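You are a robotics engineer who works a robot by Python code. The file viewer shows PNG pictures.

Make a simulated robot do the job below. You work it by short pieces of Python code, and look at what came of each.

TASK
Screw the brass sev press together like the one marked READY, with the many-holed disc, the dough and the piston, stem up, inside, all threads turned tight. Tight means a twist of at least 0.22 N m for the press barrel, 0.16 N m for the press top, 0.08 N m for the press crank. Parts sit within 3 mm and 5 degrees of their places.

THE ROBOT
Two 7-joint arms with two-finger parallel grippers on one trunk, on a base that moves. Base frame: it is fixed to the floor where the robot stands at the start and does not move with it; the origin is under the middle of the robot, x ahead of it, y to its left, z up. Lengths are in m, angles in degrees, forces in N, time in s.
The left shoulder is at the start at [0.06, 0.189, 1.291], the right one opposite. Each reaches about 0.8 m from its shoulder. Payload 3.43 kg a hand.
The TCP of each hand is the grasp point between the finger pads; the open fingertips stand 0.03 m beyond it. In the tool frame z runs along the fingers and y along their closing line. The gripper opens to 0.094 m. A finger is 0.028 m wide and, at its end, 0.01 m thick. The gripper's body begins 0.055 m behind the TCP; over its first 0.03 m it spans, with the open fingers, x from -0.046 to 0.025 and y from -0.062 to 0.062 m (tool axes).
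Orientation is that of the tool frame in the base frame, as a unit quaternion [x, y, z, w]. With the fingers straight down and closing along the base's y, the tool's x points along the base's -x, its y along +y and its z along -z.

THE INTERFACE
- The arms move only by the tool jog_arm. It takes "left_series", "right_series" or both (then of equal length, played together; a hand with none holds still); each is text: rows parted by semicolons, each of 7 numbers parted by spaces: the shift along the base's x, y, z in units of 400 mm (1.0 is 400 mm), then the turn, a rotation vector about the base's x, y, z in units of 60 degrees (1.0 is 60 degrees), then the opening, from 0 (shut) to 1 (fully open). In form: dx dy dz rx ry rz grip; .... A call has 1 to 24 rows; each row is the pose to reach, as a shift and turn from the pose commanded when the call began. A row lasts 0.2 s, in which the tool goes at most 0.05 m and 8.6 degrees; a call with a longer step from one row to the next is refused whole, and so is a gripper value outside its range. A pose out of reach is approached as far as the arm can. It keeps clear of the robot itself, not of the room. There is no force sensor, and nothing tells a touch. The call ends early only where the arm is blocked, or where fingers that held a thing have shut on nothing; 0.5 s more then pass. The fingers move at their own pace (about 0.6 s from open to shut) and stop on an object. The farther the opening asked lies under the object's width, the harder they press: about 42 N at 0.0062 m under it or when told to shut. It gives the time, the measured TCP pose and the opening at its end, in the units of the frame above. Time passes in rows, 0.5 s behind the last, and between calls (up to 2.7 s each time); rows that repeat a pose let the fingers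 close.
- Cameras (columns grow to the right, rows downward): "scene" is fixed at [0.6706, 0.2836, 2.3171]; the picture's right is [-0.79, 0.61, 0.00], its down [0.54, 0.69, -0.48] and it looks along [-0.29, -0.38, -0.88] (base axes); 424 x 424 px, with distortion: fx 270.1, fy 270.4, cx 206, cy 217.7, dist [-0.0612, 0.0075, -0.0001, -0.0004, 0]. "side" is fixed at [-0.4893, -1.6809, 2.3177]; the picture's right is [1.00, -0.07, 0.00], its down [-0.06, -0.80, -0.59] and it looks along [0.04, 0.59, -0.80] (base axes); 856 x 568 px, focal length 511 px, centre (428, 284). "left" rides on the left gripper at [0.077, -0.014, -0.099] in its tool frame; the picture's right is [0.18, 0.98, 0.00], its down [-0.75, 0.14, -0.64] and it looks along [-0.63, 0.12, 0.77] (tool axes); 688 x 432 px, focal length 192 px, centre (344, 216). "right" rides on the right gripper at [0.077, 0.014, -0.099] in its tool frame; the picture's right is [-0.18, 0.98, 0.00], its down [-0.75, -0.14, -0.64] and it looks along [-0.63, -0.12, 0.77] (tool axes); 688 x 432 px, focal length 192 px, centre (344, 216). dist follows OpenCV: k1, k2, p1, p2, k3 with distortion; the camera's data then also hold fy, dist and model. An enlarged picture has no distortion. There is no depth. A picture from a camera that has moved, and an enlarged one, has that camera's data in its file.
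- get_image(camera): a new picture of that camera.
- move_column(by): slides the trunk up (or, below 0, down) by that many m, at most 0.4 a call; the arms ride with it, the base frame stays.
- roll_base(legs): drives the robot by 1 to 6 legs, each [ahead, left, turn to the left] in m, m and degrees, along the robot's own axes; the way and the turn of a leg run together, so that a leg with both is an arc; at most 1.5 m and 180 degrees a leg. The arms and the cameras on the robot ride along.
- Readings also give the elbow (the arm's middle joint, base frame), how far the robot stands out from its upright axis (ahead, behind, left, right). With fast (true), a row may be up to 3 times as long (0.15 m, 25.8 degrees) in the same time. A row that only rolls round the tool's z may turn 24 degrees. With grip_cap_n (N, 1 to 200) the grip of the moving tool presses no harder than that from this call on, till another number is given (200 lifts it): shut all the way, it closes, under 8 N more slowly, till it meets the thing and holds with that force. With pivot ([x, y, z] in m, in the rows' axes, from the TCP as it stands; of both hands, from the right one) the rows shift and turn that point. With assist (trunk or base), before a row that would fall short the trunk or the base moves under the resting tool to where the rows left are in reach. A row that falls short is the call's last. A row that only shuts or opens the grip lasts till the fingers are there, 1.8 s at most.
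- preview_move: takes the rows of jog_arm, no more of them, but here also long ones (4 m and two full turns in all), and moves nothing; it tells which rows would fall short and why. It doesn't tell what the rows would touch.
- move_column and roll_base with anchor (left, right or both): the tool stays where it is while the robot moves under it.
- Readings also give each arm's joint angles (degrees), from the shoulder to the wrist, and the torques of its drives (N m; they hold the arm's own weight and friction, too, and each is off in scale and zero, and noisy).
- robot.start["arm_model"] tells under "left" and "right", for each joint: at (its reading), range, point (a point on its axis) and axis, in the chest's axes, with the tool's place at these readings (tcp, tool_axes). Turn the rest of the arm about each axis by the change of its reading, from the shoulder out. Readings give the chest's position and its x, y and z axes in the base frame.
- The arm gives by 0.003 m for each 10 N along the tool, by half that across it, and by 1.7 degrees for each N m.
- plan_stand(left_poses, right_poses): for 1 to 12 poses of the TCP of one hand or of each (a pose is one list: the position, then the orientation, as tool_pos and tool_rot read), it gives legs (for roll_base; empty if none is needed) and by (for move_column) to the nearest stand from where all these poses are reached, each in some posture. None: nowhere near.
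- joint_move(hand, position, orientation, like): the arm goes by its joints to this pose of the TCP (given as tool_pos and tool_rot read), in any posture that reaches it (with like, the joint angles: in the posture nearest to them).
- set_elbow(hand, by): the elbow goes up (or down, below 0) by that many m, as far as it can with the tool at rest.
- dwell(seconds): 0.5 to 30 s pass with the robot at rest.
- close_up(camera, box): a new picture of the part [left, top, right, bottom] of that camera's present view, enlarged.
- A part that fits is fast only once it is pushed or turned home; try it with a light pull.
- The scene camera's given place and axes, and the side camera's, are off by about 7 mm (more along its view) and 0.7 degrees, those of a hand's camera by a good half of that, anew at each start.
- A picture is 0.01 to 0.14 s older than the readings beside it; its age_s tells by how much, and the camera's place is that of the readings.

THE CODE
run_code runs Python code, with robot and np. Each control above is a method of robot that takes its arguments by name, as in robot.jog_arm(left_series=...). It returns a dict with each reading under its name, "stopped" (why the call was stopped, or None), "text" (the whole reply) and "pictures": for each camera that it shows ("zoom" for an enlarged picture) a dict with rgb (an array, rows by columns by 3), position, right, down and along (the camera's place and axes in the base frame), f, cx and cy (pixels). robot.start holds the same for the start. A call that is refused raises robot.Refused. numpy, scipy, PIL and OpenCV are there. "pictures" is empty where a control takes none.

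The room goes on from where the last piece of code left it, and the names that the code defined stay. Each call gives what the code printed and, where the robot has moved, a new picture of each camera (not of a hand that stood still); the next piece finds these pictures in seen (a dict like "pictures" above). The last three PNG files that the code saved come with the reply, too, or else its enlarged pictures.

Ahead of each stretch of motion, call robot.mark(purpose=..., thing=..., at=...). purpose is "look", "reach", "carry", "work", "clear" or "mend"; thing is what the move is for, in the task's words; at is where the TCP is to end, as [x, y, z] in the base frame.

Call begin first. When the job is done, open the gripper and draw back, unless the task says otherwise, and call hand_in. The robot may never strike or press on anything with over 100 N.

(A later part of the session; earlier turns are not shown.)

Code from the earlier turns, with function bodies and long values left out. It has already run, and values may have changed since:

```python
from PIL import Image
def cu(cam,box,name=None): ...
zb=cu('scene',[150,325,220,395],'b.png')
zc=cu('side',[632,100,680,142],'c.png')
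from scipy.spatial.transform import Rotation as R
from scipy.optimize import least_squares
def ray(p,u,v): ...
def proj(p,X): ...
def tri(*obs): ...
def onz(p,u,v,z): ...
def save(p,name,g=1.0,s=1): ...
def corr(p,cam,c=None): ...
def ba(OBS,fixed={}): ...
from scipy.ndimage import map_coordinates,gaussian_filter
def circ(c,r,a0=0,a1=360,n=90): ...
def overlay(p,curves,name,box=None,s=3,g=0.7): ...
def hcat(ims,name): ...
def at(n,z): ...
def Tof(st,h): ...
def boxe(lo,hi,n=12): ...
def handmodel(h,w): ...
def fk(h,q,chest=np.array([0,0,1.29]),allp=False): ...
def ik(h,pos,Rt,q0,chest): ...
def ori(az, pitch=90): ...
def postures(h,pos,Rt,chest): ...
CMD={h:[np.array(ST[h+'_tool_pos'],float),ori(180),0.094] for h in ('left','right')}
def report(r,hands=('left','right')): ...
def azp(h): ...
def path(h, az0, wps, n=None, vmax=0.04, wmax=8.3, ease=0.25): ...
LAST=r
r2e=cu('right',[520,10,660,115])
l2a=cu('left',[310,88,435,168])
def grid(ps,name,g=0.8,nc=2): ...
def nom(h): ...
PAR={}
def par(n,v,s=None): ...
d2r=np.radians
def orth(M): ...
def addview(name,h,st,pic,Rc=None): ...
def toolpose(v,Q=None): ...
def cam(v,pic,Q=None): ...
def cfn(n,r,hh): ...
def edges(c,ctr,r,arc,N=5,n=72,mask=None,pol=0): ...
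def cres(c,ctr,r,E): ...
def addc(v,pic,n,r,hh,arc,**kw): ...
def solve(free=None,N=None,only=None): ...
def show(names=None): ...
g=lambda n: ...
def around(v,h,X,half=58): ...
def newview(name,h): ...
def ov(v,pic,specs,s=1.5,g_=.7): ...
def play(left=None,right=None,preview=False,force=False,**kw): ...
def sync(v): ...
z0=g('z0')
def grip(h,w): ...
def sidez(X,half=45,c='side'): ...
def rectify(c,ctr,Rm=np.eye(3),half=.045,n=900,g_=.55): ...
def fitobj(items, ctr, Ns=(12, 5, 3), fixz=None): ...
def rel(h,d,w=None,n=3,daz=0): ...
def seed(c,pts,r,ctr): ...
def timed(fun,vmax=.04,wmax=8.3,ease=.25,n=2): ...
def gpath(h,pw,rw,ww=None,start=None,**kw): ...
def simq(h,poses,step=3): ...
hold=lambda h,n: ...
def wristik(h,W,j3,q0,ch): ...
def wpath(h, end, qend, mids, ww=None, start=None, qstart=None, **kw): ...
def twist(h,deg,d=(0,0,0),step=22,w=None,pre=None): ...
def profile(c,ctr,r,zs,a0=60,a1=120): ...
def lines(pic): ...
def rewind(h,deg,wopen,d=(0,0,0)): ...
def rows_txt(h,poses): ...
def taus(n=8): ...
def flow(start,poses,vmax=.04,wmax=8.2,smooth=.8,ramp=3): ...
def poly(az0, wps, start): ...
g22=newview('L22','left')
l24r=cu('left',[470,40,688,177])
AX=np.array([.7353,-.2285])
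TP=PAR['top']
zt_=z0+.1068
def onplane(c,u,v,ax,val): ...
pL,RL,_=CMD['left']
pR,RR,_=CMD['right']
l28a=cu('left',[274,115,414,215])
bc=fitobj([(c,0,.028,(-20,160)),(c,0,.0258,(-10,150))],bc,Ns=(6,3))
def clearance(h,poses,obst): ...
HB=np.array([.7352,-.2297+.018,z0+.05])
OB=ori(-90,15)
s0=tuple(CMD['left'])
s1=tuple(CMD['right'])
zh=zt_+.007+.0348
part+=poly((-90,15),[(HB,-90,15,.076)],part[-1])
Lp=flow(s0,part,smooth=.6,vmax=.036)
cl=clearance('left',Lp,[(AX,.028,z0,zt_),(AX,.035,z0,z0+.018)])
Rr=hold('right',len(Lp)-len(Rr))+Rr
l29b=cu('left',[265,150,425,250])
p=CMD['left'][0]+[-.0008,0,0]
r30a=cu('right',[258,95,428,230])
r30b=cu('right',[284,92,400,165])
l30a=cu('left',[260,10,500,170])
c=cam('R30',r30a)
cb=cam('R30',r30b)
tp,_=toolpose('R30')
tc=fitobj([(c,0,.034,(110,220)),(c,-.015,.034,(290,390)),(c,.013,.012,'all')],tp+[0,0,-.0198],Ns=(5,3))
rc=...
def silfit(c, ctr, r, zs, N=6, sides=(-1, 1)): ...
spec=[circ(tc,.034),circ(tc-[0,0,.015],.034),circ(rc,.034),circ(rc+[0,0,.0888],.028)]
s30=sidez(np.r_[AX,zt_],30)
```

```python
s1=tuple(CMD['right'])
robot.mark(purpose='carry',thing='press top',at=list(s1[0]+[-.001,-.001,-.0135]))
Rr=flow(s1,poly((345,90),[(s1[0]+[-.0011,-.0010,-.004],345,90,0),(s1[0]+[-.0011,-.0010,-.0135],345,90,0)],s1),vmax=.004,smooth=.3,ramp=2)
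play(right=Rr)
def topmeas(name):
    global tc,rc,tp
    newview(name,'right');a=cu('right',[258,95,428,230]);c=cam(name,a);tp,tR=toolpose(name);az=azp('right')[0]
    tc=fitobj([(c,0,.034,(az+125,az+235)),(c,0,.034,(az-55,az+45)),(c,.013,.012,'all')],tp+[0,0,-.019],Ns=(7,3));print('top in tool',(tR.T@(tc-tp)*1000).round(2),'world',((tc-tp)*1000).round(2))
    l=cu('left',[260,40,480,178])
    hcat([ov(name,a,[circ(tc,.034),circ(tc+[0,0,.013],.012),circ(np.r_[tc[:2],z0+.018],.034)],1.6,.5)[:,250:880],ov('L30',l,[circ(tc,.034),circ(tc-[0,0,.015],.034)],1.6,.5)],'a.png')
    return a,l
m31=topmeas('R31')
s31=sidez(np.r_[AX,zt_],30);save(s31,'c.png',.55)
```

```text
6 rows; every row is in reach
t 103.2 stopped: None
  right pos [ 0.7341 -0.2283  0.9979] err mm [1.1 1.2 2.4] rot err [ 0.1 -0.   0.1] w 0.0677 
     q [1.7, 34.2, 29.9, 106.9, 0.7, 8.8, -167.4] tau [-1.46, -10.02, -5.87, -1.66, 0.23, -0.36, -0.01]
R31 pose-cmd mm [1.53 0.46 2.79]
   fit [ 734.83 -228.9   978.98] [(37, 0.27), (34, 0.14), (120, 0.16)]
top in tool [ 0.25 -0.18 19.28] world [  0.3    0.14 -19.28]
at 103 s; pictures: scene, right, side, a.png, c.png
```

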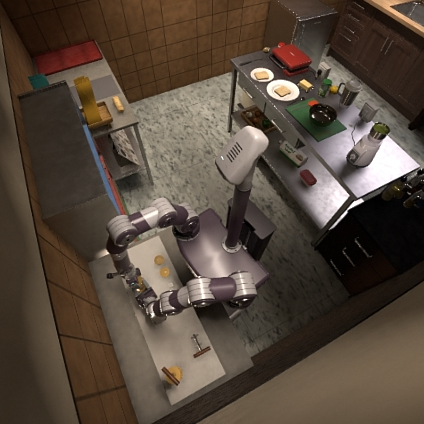

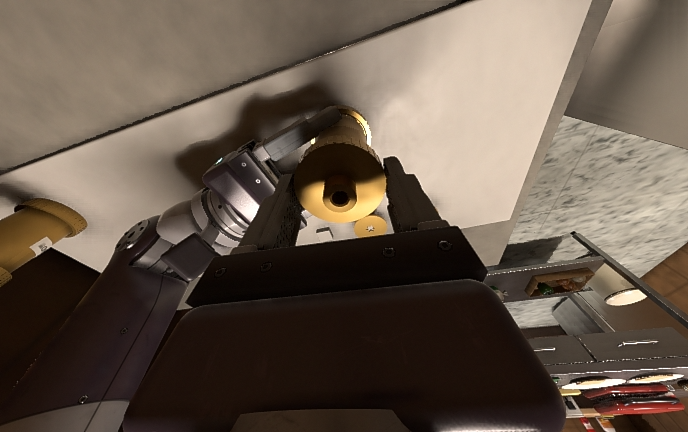

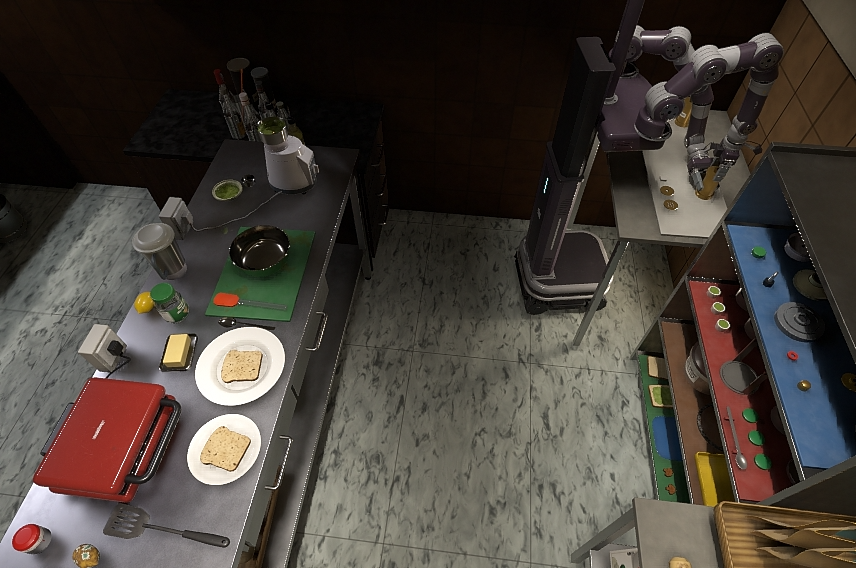

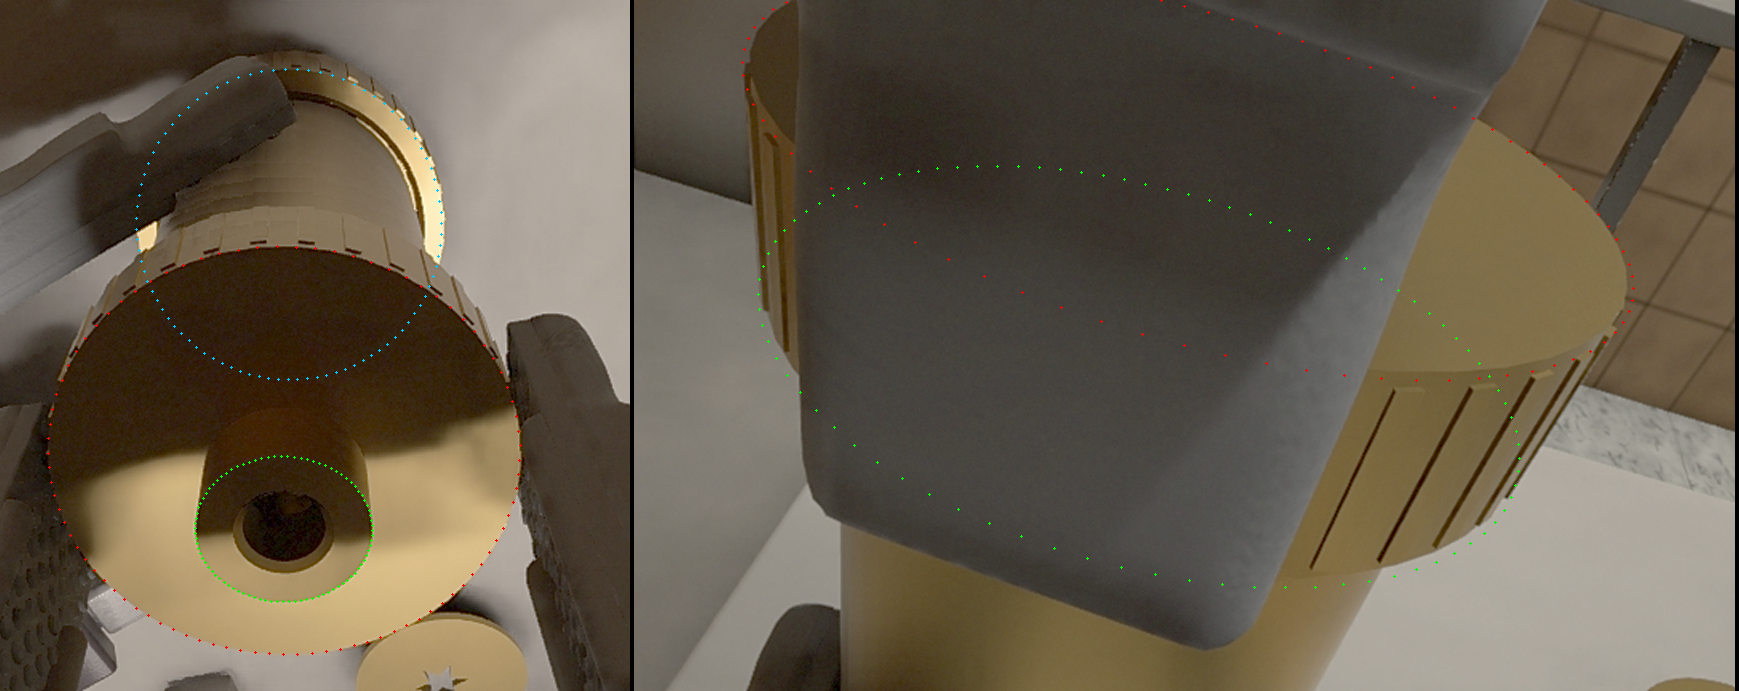

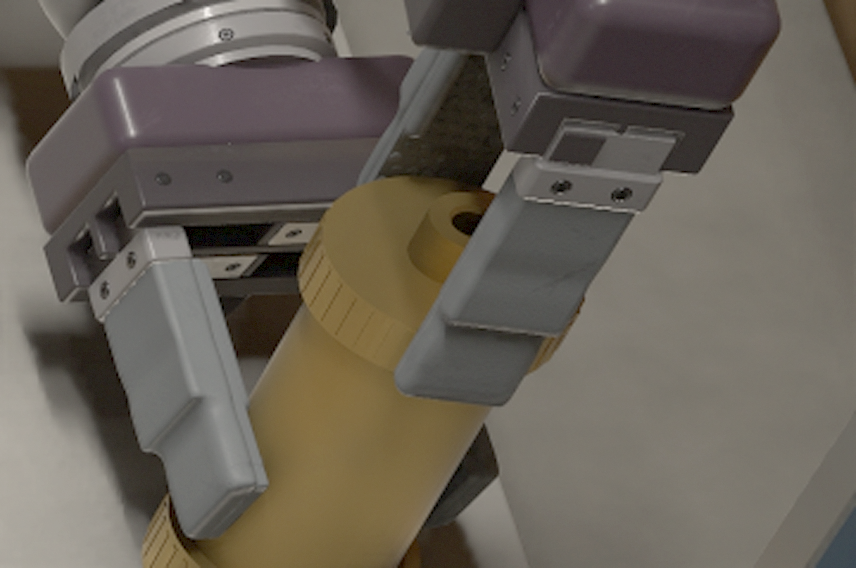

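```python
robot.mark(purpose='work',thing='press top',at=list(CMD['right'][0]+[0,0,-.004]))
play(right=twist('right',-330,[.0005,.0005,-.0017]))
m32=topmeas('R32');print(LAST['left_joint torques'])
```

```text
16 rows; every row is in reach
t 106.8 stopped: None
  right pos [ 0.7339 -0.229   0.994 ] err mm [0.4 0.  0.2] rot err [-0.2  0.1 -0.1] w 0.0677 
     q [1.6, 33.7, 31.7, 105.5, -0.9, 9.2, 164.4] tau [-0.49, -12.58, -7.75, -2.37, 0.04, -0.34, 0.03]
R32 pose-cmd mm [ 0.83 -0.32  0.32]
   fit [ 734.33 -229.25  975.11] [(37, 0.24), (34, 0.25), (120, 0.22)]
top in tool [ 0.04 -0.1  18.98] world [ -0.01   0.07 -18.98]
[-0.66, -14.61, -6.25, -2.55, 0.28, -1.1, 0.0]
at 107 s; pictures: scene, right, side, a.png
```

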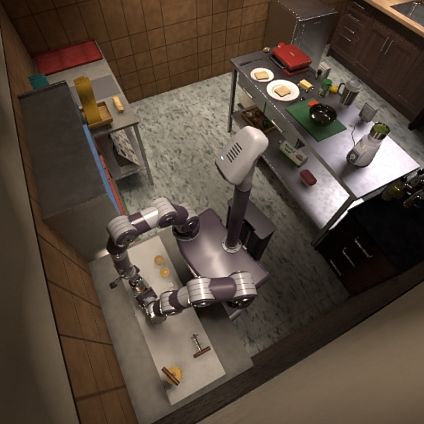

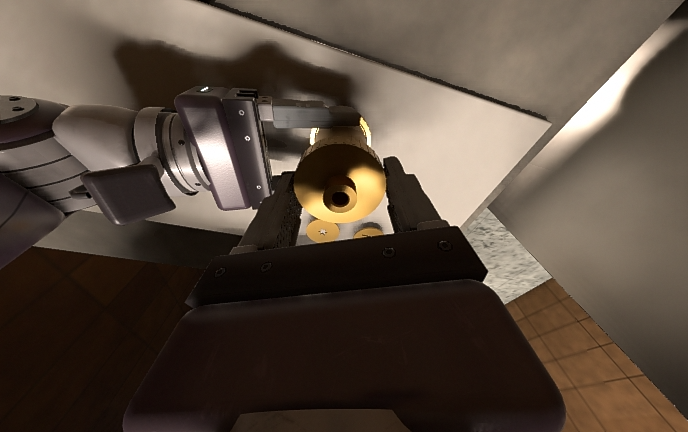

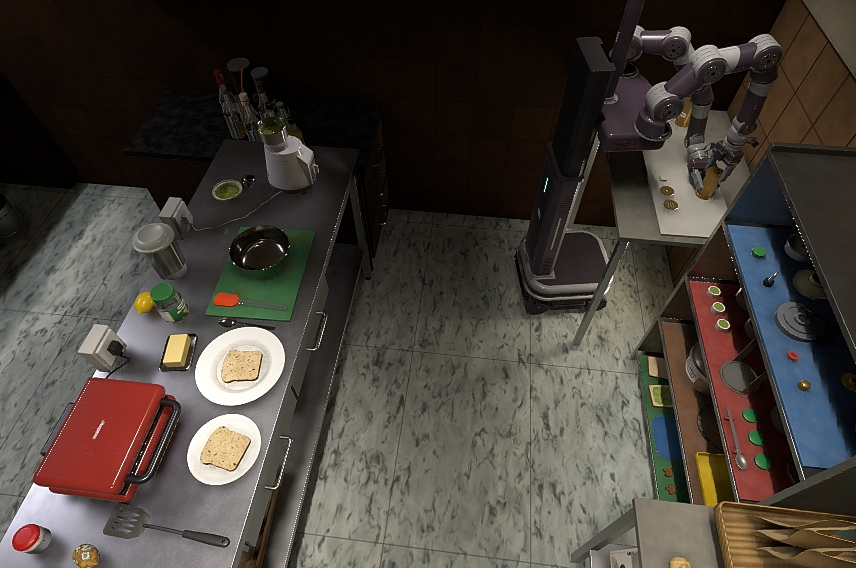

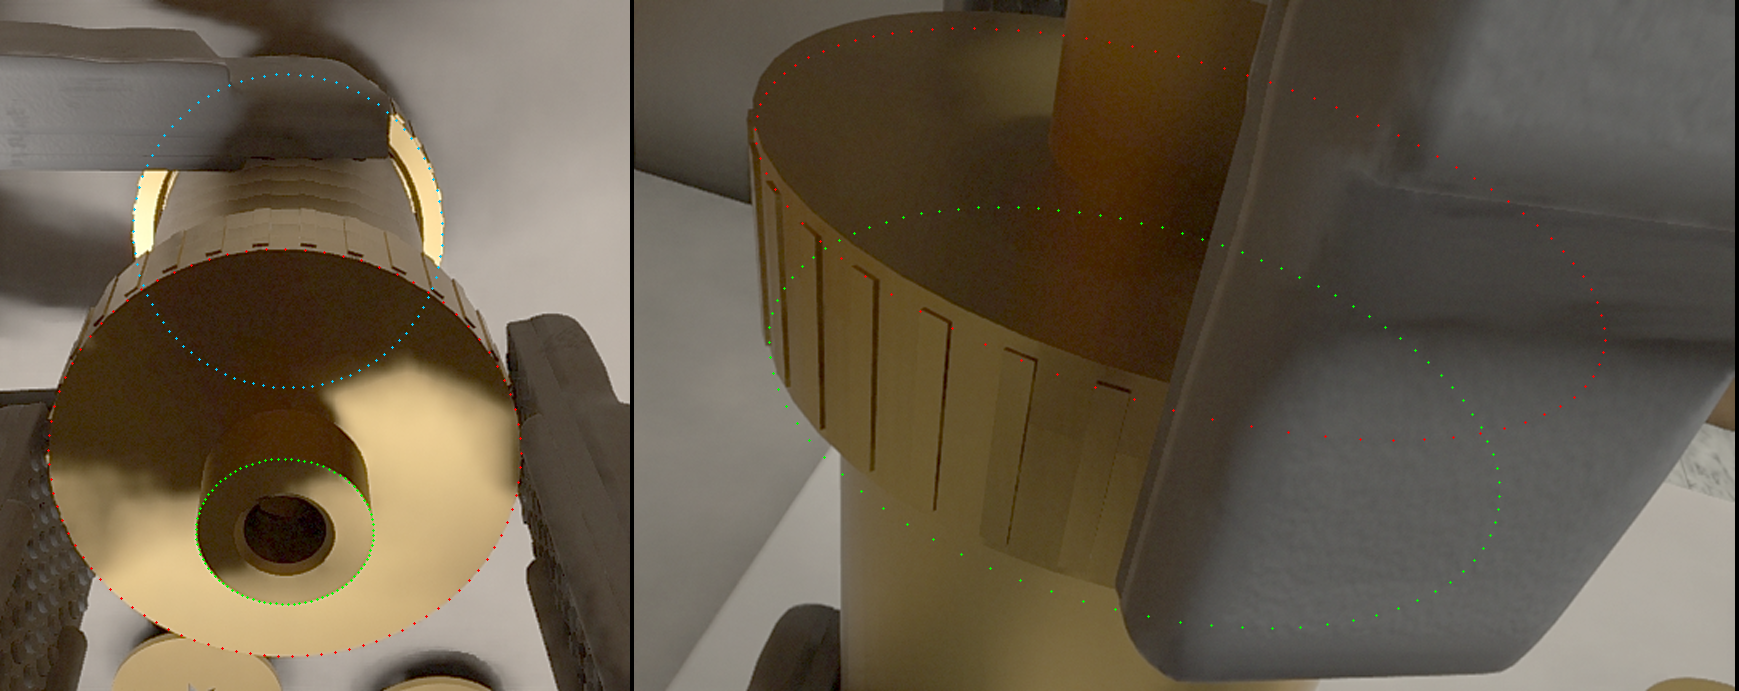

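```python
def topz(l,arcs,guess):
    c=cam('L30',l);return fitobj([(c,dz,.034,a) for dz,a in arcs],guess,Ns=(10,4,2))
c=cam('L30',m31[1]);t31=topz(m31[1],[(0,(135,225)),(-.015,(132,150))],seed(c,(np.array([(1380,371),(1627,280),(1480,120),(750,50),(1550,358)])-[634,0])/1.6,.034,tc))
c=cam('L30',m32[1]);t32=topz(m32[1],[(0,(-55,90)),(-.015,(40,90))],seed(c,(np.array([(753,105),(950,12),(1165,381),(920,289),(800,46)])-[634,0])/1.6,.034,tc))
c=cam('L30',l30a);rim=seed(c,np.array([(330,552),(620,657),(760,675),(860,662),(925,625)])/2,.028,np.r_[t32[:2],zt_]);print('rim',rim)
f=lambda z:cres(c,np.r_[t32[:2],z],.028,np.c_[np.array([(620,657),(760,675),(860,662)])/2,[5000]*3]);print('rim z',least_squares(f,[zt_]).x)
c=cam('L24',l24r);RD=PAR['ready']
spec=[circ(np.r_[RD,z0+.018],.034),circ(np.r_[RD,z0],.034),circ(np.r_[RD,z0+.112],.034),circ(np.r_[RD,z0+.097],.034),circ(np.r_[RD,z0+.125],.012)]
Image.fromarray(ov('L24',l24r,spec,2.4,.5)).save('a.png')
```

```text
fit [ 734.83 -230.22  978.86] [(29, 0.21), (7, 0.28)]
   fit [ 734.7  -230.39  976.05] [(47, 0.19), (11, 0.2)]
rim [ 0.7372 -0.2242  0.9714]
rim z [0.968]
at 107 s; pictures: a.png
```

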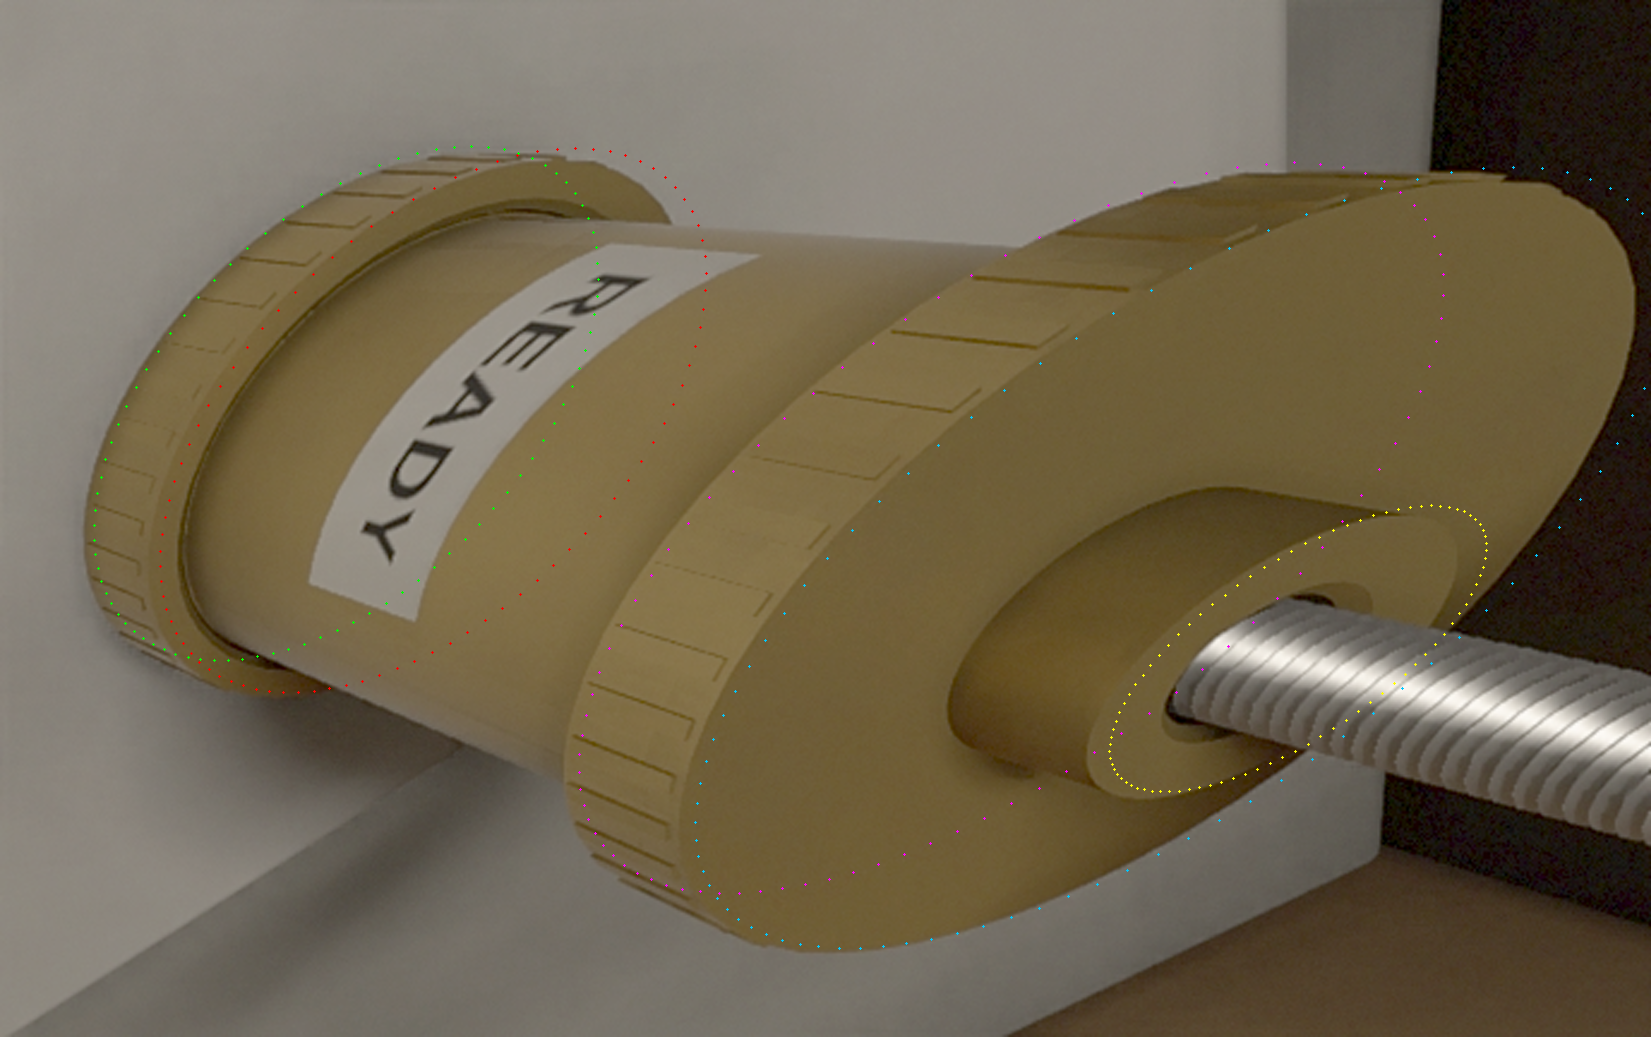

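```python
seq=rewind('right',330,.079);seq+=[(seq[-1][0],seq[-1][1],0.0)]
play(right=seq)
assert .066<LAST['right_width']<.070
play(right=twist('right',-330,[0,0,-.0028]))
m33=topmeas('R33');print(LAST['left_joint torques'])
t33=topz(m33[1],[(0,(-55,90)),(-.015,(40,90))],t32-[0,0,.00275])
```

```text
18 rows; every row is in reach
t 112.2 stopped: None
  right pos [ 0.7358 -0.2294  0.9945] err mm [ 2.3 -0.4  0.7] rot err [-0.2  0.   0.1] w 0.0676 
     q [1.6, 32.1, 34.3, 103.8, -1.1, 9.5, -165.6] tau [-0.38, -11.6, -6.74, -1.14, 0.06, 0.27, 0.05]
16 rows; every row is in reach
t 115.8 stopped: None
  right pos [ 0.7349 -0.2285  0.9914] err mm [1.4 0.5 0.4] rot err [-0.1 -0.  -0.4] w 0.0676 
     q [1.6, 30.9, 37.4, 101.6, -0.5, 9.8, 164.3] tau [-1.08, -10.04, -5.25, 0.17, 0.1, 0.66, 0.02]
R33 pose-cmd mm [1.26 0.28 0.56]
   fit [ 733.99 -228.84  972.51] [(37, 0.28), (34, 0.24), (120, 0.22)]
top in tool [-0.78 -0.11 19.01] world [ -0.76  -0.11 -19.01]
[-0.24, -14.16, -6.64, -2.59, 0.64, -1.0, 0.0]
   fit [ 734.71 -230.45  973.29] [(46, 0.2), (12, 0.14)]
at 116 s; pictures: scene, side, a.png
```

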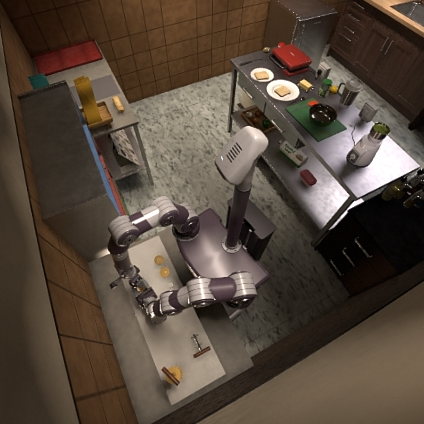

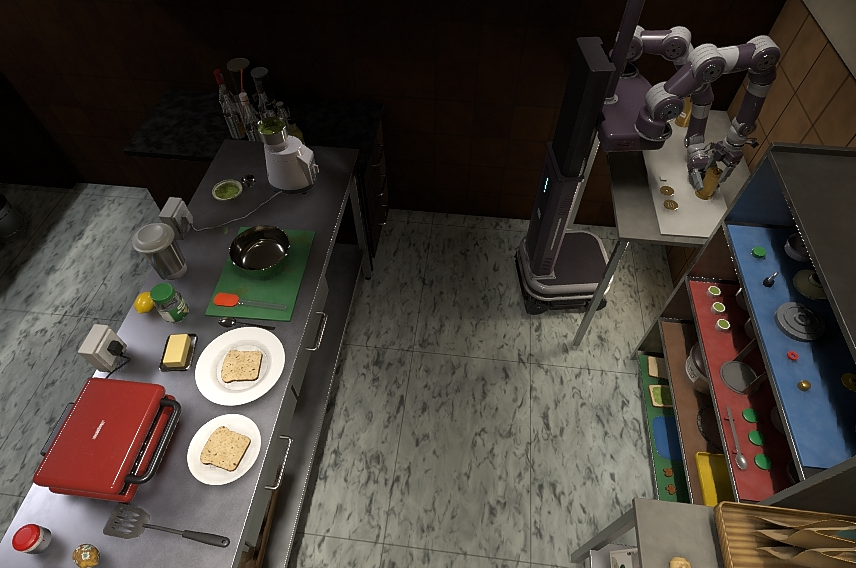

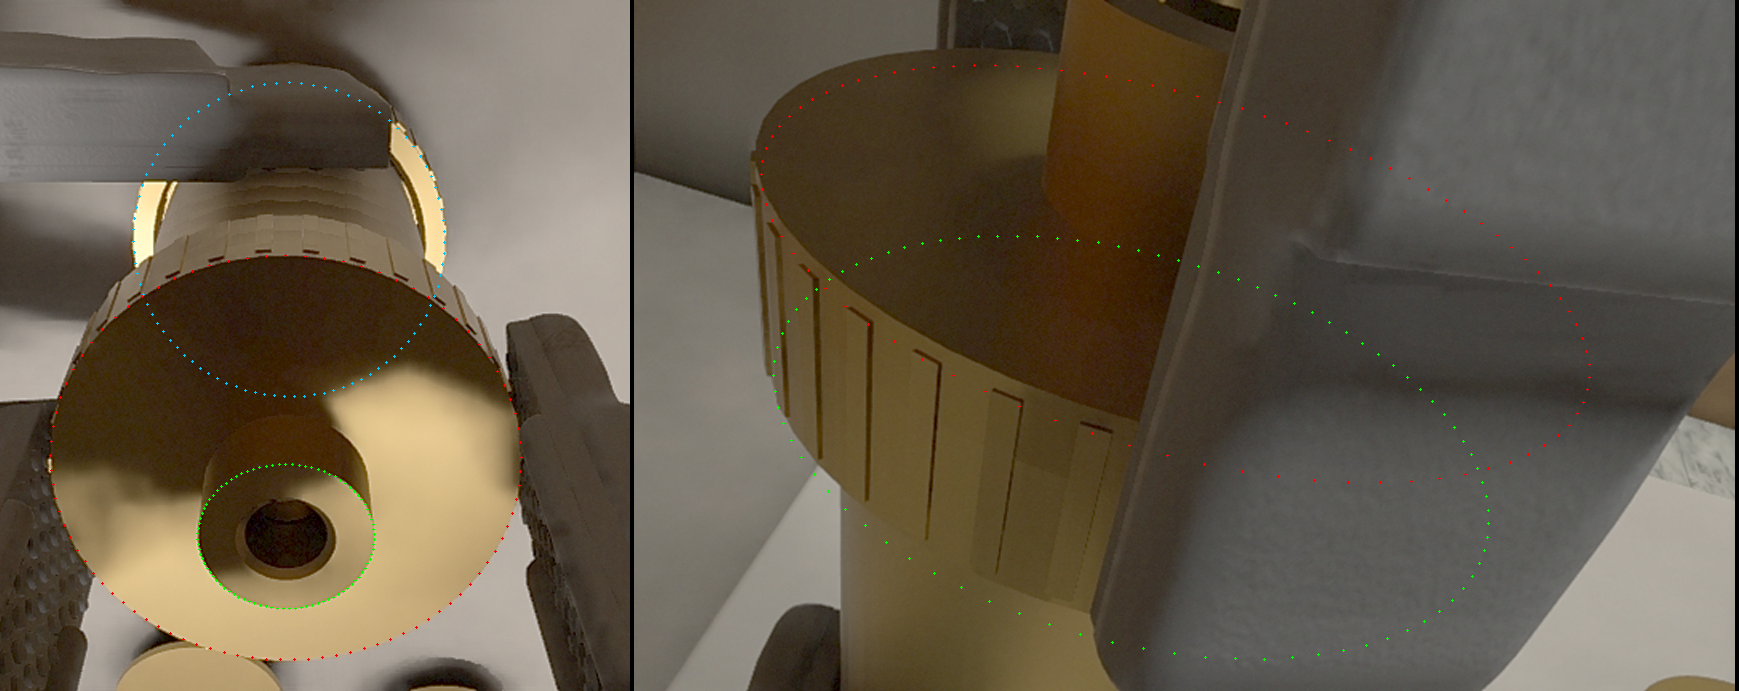

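```python
seq=rewind('right',330,.079,[-.0002,.0002,0]);p,Rm,_=seq[-1]
seq+=[(p,Rm,0.0)]+[(p+[0,0,-.0005*a/68],R.from_euler('z',-a,degrees=True).as_matrix()@Rm,0.0) for a in (11,32,52,62,68)]
play(right=seq)
m34=topmeas('R34');print(LAST['left_joint torques'])
t34=topz(m34[1],[(0,(50,130)),(0,(240,300)),(-.015,(50,130))],t33-[0,0,.0005])
```

```text
23 rows; every row is in reach
t 122.2 stopped: None
  right pos [ 0.734  -0.2275  0.9908] err mm [0.7 1.3 0.3] rot err [ 0.2 -0.1  0.5] w 0.0678 
     q [1.7, 30.5, 38.4, 100.9, 1.2, 10.1, -100.4] tau [1.54, -10.56, -5.62, -0.43, 0.25, 0.43, 0.32]
R34 pose-cmd mm [0.66 0.99 0.63]
   fit [ 734.18 -228.56  972.46] [(37, 0.32), (34, 0.32), (120, 0.18)]
top in tool [ 0.82 -0.11 18.64] world [  0.22  -0.75 -18.64]
[0.04, -14.77, -5.69, -2.14, 0.76, -1.1, 0.05]
   fit [ 734.82 -230.62  972.74] [(21, 0.19), (12, 0.49), (23, 0.23)]
at 122 s; pictures: scene, right, side, a.png
```

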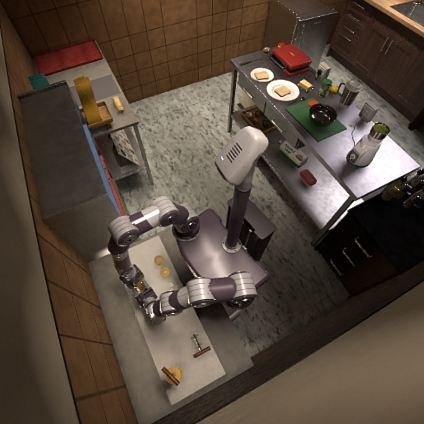

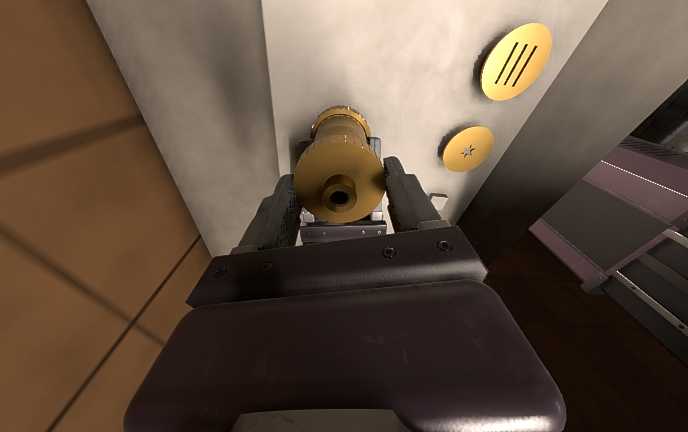

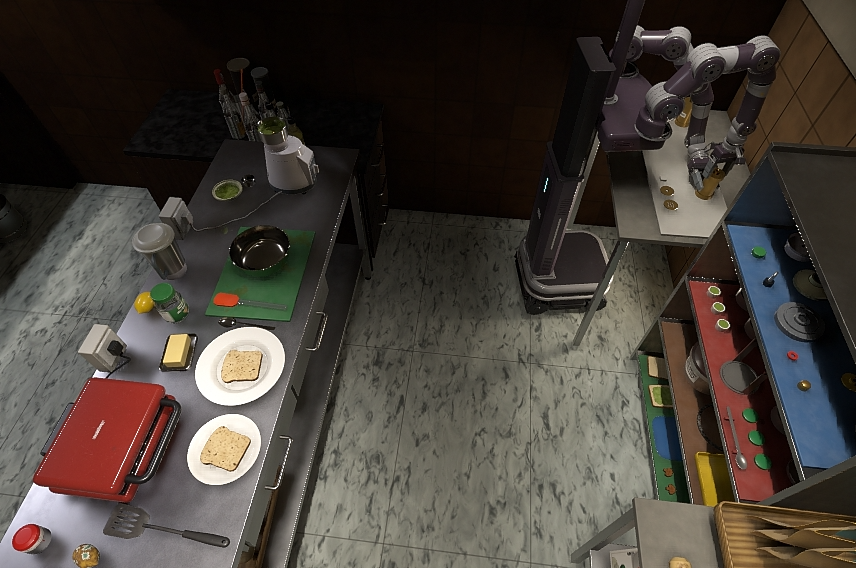

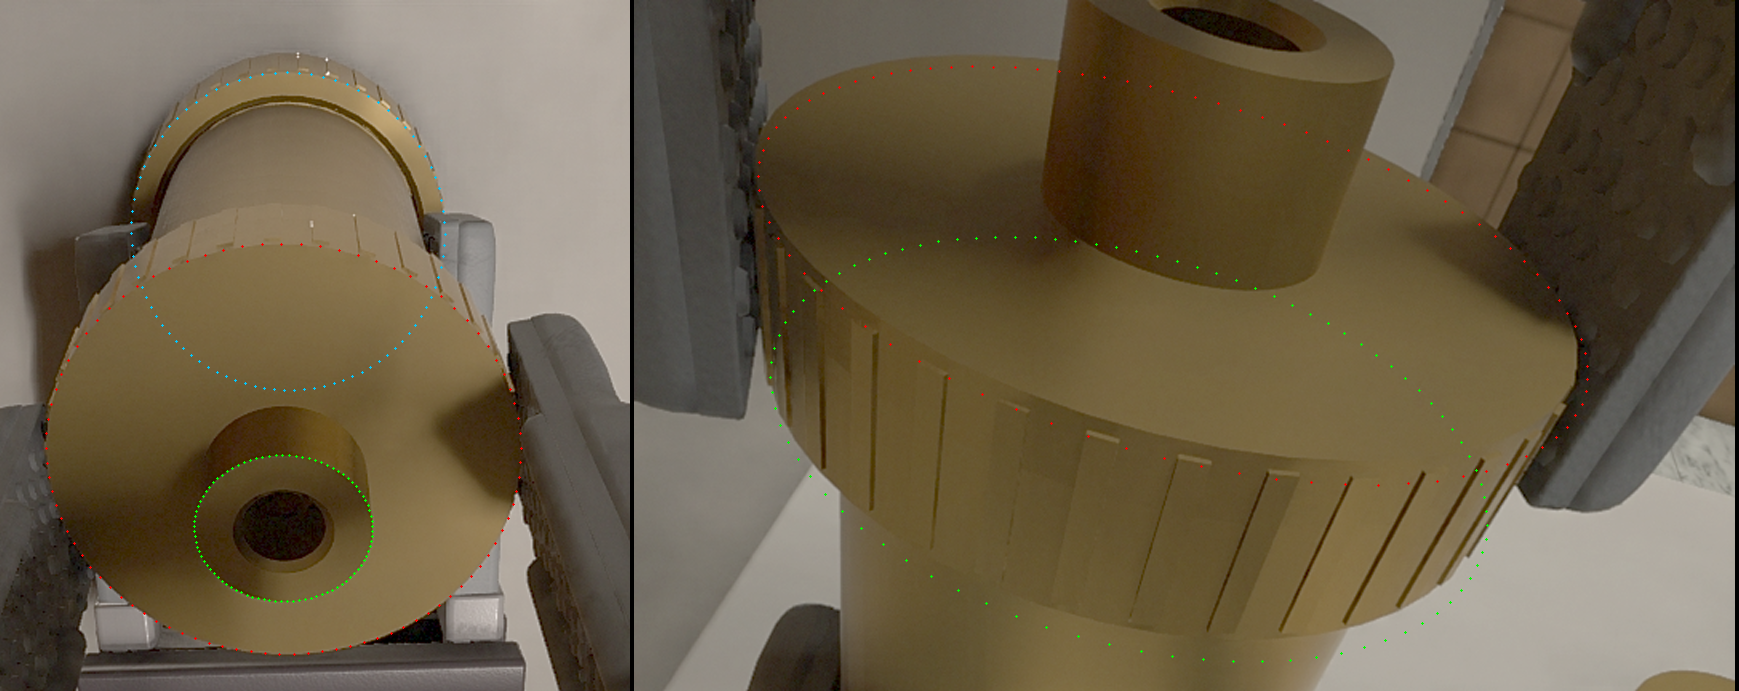

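```python
play(right=twist('right',-6,step=6));print(LAST['left_joint torques'])
l35=cu('left',[260,40,480,178]);grid([m34[1],l35],'c.png',.5)
par('ck',[.662,.2335,z0+.009,d2r(-100),d2r(14)]);
def crankaxes(k):
    d=np.array([np.cos(k[3])*np.cos(k[4]),np.sin(k[3])*np.cos(k[4]),np.sin(k[4])]);hd=np.array([-np.sin(k[3]),np.cos(k[3]),0]);return k[:3],d,hd
def cyl(c,A,B_,r,n=14):
    d=(B_-A)/np.linalg.norm(B_-A);v=c['position']-A;v-=d*(v@d);D_=np.linalg.norm(v);v/=D_;u=np.cross(d,v);ca=r/D_;sa=np.sqrt(1-ca*ca)
    t=np.linspace(0,1,n)[:,None];a=np.linspace(0,2*np.pi,24)[:,None]
    return np.vstack([A+(B_-A)*t+r*(ca*v+s*sa*u) for s in (-1,1)]+[E+r*(np.cos(a)*v+np.sin(a)*u) for E in (A,B_)])
def crankcurves(c,H,d,hd,Lr=.09): return [cyl(c,H+d*.009,H+d*Lr,.005),cyl(c,H-hd*.045,H+hd*.045,.009)]
OB_=[('scene',zb,'tip',(529/2,109/2)),('side',zc,'tip',(404,418)),('R2',r2e,'tip',(190,194)),('L2',l2a,'tip',(218,390)),
 ('scene',zb,'a',(718/2,268/2)),('side',zc,'a',(203,308)),('R2',r2e,'a',(470,27)),('L2',l2a,'a',(184,55)),
 ('scene',zb,'b',(527/2,378/2)),('side',zc,'b',(479,320)),('L2',l2a,'b',(443,165))]
def rs(x):
    H,d,hd=crankaxes(x);Pn={'tip':H+d*x[5],'a':H-hd*.045,'b':H+hd*.045}
    return np.concatenate([proj(cam(v,p),Pn[n])[0]-uv for v,p,n,uv in OB_])
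s=least_squares(rs,np.r_[PAR['ck'],.09],x_scale=1e-3);CK=s.x;print(CK[:3],np.degrees(CK[3:5]),CK[5],s.fun.round(1))
H,d,hd=crankaxes(CK)
c35=cu('scene',[150,325,220,395])
hcat([ov('scene',c35,crankcurves(cam('scene',c35),H,d,hd,CK[5]),3)[80:680,680:1150],ov('R2',r2e,crankcurves(cam('R2',r2e),H,d,hd,CK[5]),1.6)],'a.png')
Image.fromarray(ov('L22',g22,crankcurves(cam('L22',g22),H,d,hd,CK[5]),5,.5)[:800,:1400]).save('b.png')
```

```text
1 rows; every row is in reach
t 122.8 stopped: None
  right pos [ 0.7343 -0.2275  0.9903] err mm [ 1.   1.3 -0.2] rot err [0.1 0.2 0.8] w 0.0677 
     q [1.5, 30.7, 38.2, 100.7, 0.3, 10.4, -93.7] tau [0.77, -11.95, -7.63, -2.11, 0.35, -0.01, 0.4]
[-0.32, -15.15, -5.81, -2.23, 0.41, -1.03, 0.16]
[0.6614 0.2342 0.8685] [-99.8069  14.5592] 0.09116713409841673 [-0.3  2.   2.   1.8  1.  -0.5  0.4  0.3  0.1 -0.6  2.1 -2.   1.1  0.4
  0.3 -0.1 -0.2 -0.5 -3.   2.7 -0.8  0.1]
at 123 s; pictures: scene, right, side, c.png, a.png, b.png
```

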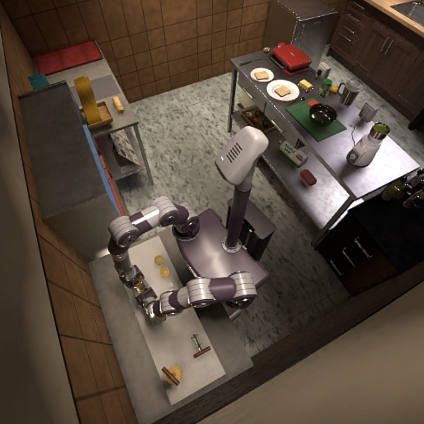

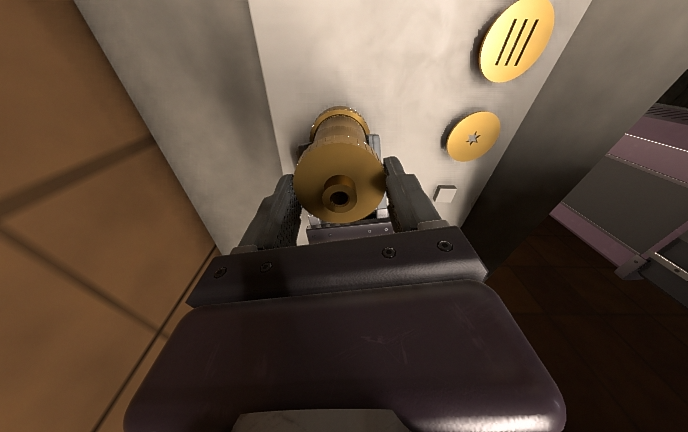

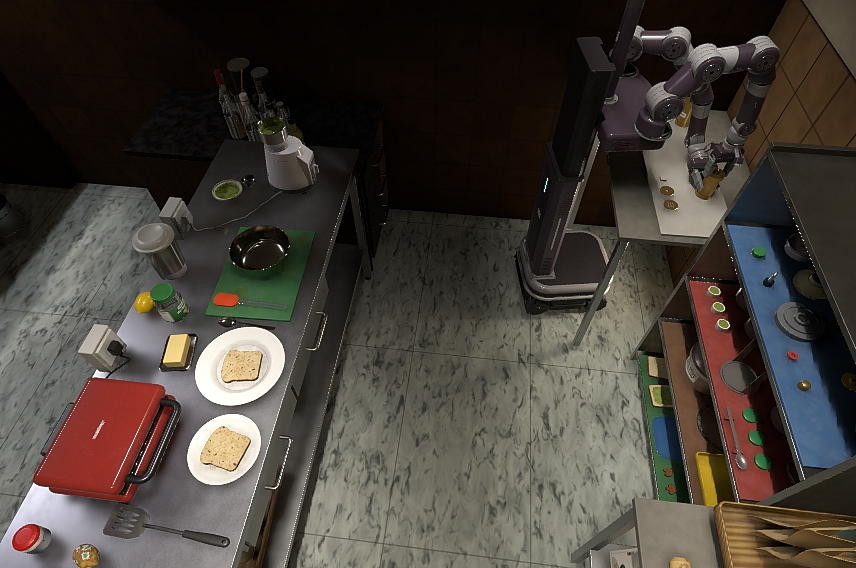

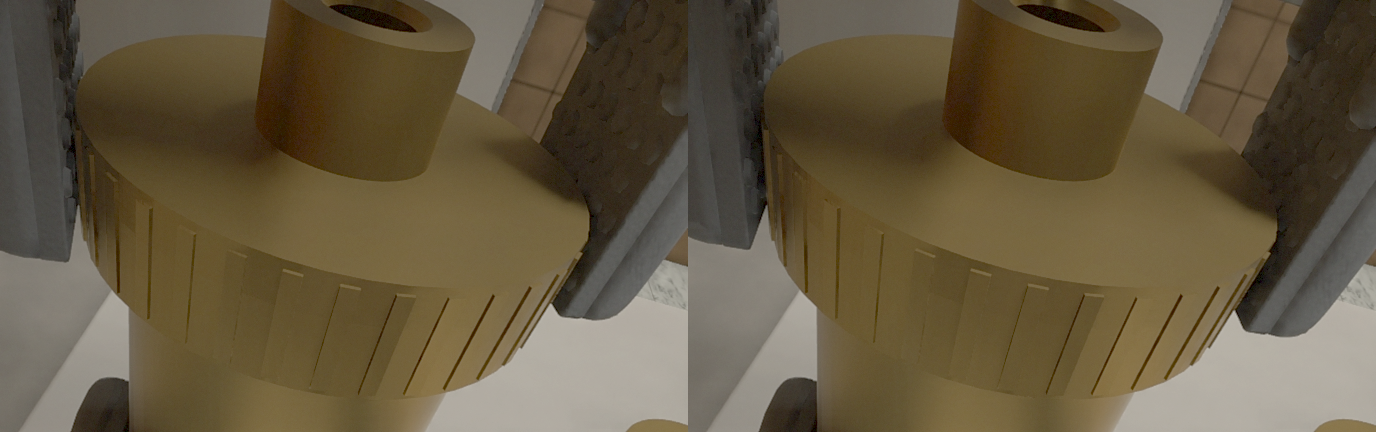

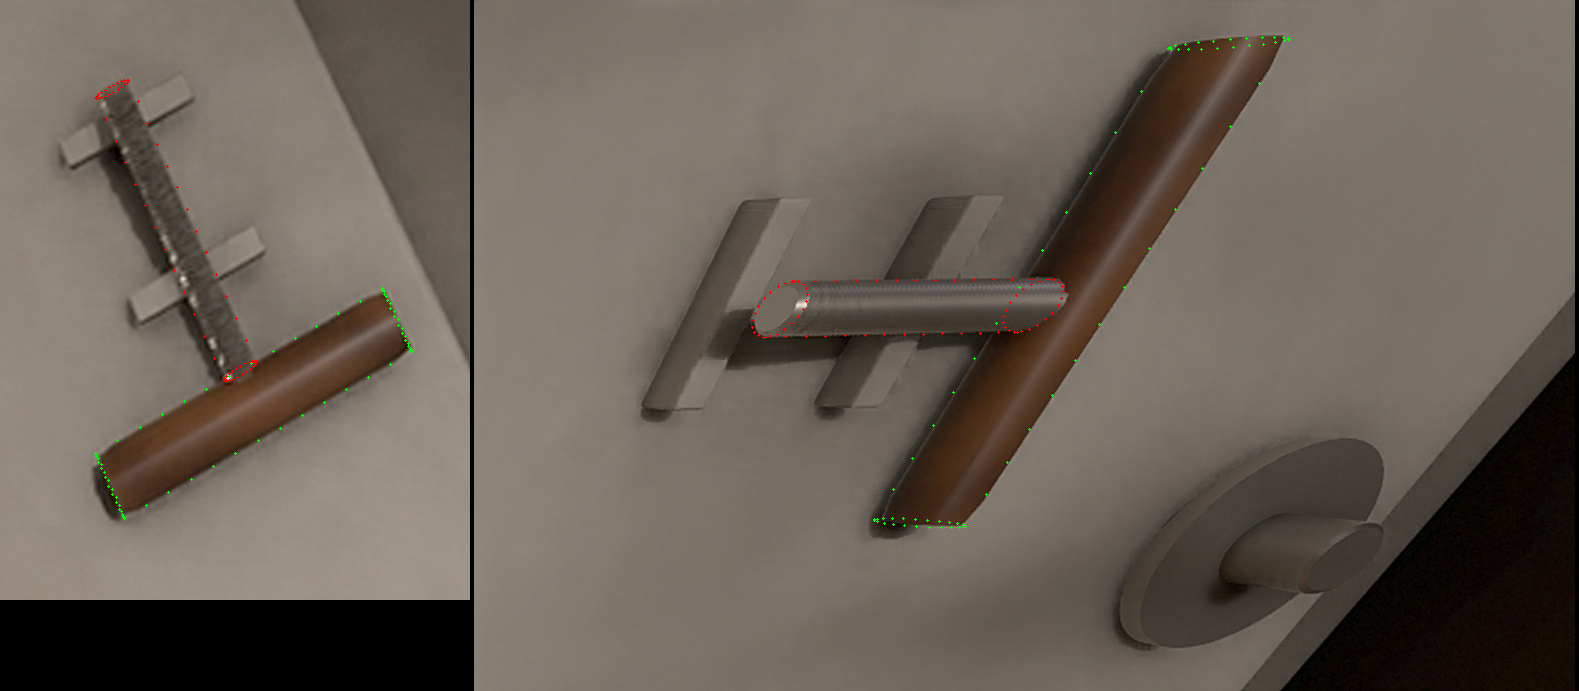

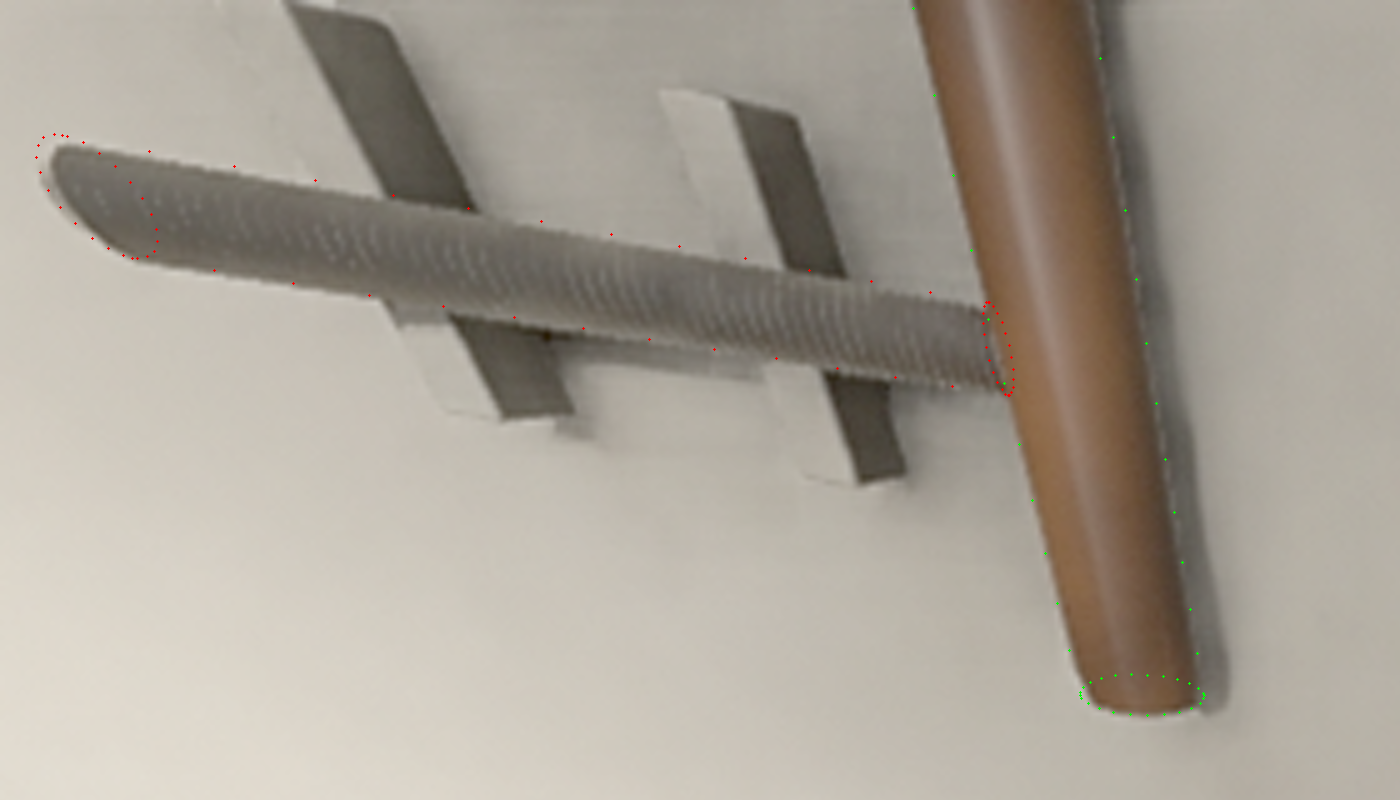

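```python
AXL=t34[:2].copy();AXR=tc[:2].copy()
TH=10;OC=ori(np.degrees(CK[3])+180,90+np.degrees(CK[4])+TH)
GC=H+d*.055-OC[:,2]*.0235;print(GC)
pR,RR,_=CMD['right'];pL,RL,_=CMD['left'];s0=(pL,RL,.08);s1=(pR,RR,.079)
W0=pL-RL[:,2]*.205
part=wpath('left',(GC-OC[:,2]*.055,OC),[24,40,40,100,-118,-23,-6],[(.18,W0+[-.002,.06,.02],43,-69,-70,-166),(.6,[.685,.17,1.09],44,-80,-42,-90)],[(.2,.08),(.7,.03),(1,.026)],start=s0,vmax=.02,wmax=4)
part+=[(GC-OC[:,2]*t,OC,.026) for t in np.linspace(.05,.024,8)]
Lp=[s0]+flow(s0,part,smooth=.6,vmax=.036)
simq('left',Lp,2)
OBST=[(AXL,.028,z0,zt_),(AXL,.035,z0,z0+.018),(AXL,.035,z0+.097,z0+.112),(AXL,.012,z0,z0+.125),(PAR['ready'],.046,z0,z0+.212)]
print(clearance('left',Lp,OBST))
az=azp('right')[0]%360
Rr=[s1]+flow(s1,poly((az,90),[(pR+[0,0,.04],az+4,90,.079),([pR[0],pR[1],z0+.30],305,90,.036)],s1),vmax=.03)
play(left=Lp,right=Rr,preview=True);
```

```text
[0.654  0.1914 0.9037]
0 [ 0.734 -0.212  0.91 ] cam [ 0.734 -0.129  1.026] wrist [ 0.734 -0.014  0.963] [ -28.   77.   43.   47.  -66.  -70. -168.] 0.0
2 [ 0.739 -0.186  0.913] cam [ 0.742 -0.105  1.03 ] wrist [0.733 0.011 0.97 ] [ -24.   74.   45.   51.  -67.  -70. -167.] 0.0
4 [ 0.744 -0.129  0.924] cam [ 0.758 -0.054  1.043] wrist [0.726 0.063 0.993] [ -17.   66.   49.   61.  -70.  -69. -162.] 0.0
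6 [ 0.737 -0.095  0.927] cam [ 0.772 -0.026  1.046] wrist [0.717 0.089 1.015] [ -12.   61.   50.   69.  -72.  -64. -151.] 0.0
8 [ 0.728 -0.068  0.927] cam [ 0.782 -0.001  1.041] wrist [0.709 0.107 1.033] [  -9.   57.   49.   76.  -73.  -60. -139.] 0.0
10 [ 0.718 -0.041  0.929] cam [0.788 0.027 1.032] wrist [0.701 0.123 1.05 ] [  -7.   54.   48.   83.  -75.  -55. -127.] 0.0
12 [ 0.708 -0.014  0.93 ] cam [0.788 0.06  1.022] wrist [0.693 0.139 1.066] [  -4.   52.   46.   89.  -76.  -50. -114.] 0.0
14 [0.7   0.014 0.933] cam [0.783 0.098 1.013] wrist [0.687 0.156 1.081] [  -0.   50.   43.   94.  -77.  -45. -101.] 0.0
16 [0.694 0.045 0.937] cam [0.773 0.141 1.006] wrist [0.683 0.177 1.094] [  4.  49.  40.  99. -80. -41. -88.] 0.0
18 [0.688 0.078 0.942] cam [0.757 0.187 1.002] wrist [0.68  0.201 1.106] [  9.  49.  36. 104. -84. -37. -73.] 0.0
20 [0.678 0.115 0.948] cam [0.735 0.234 1.002] wrist [0.676 0.229 1.119] [ 15.  50.  30. 109. -91. -32. -57.] 0.0
22 [0.667 0.157 0.952] cam [0.709 0.282 1.006] wrist [0.674 0.259 1.13 ] [  21.   52.   23.  114. -101.  -27.  -38.] 0.0
24 [0.659 0.201 0.95 ] cam [0.684 0.327 1.01 ] wrist [0.672 0.289 1.135] [  27.   55.   15.  117. -112.  -22.  -19.] 0.0
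26 [0.656 0.201 0.925] cam [0.677 0.327 0.988] wrist [0.67  0.285 1.112] [  26.   58.   18.  113. -107.  -21.  -21.] 0.0
[11, 10, 7, 18, 29, 26, 22, 19, 17, 17, 17, 19, 21, 25, 29, 32, 34, 29, 20, 21, 34, 51, 47, 45, 50, 39, 32]
27 rows; every row is in reach
at 123 s; pictures: scene, side
```

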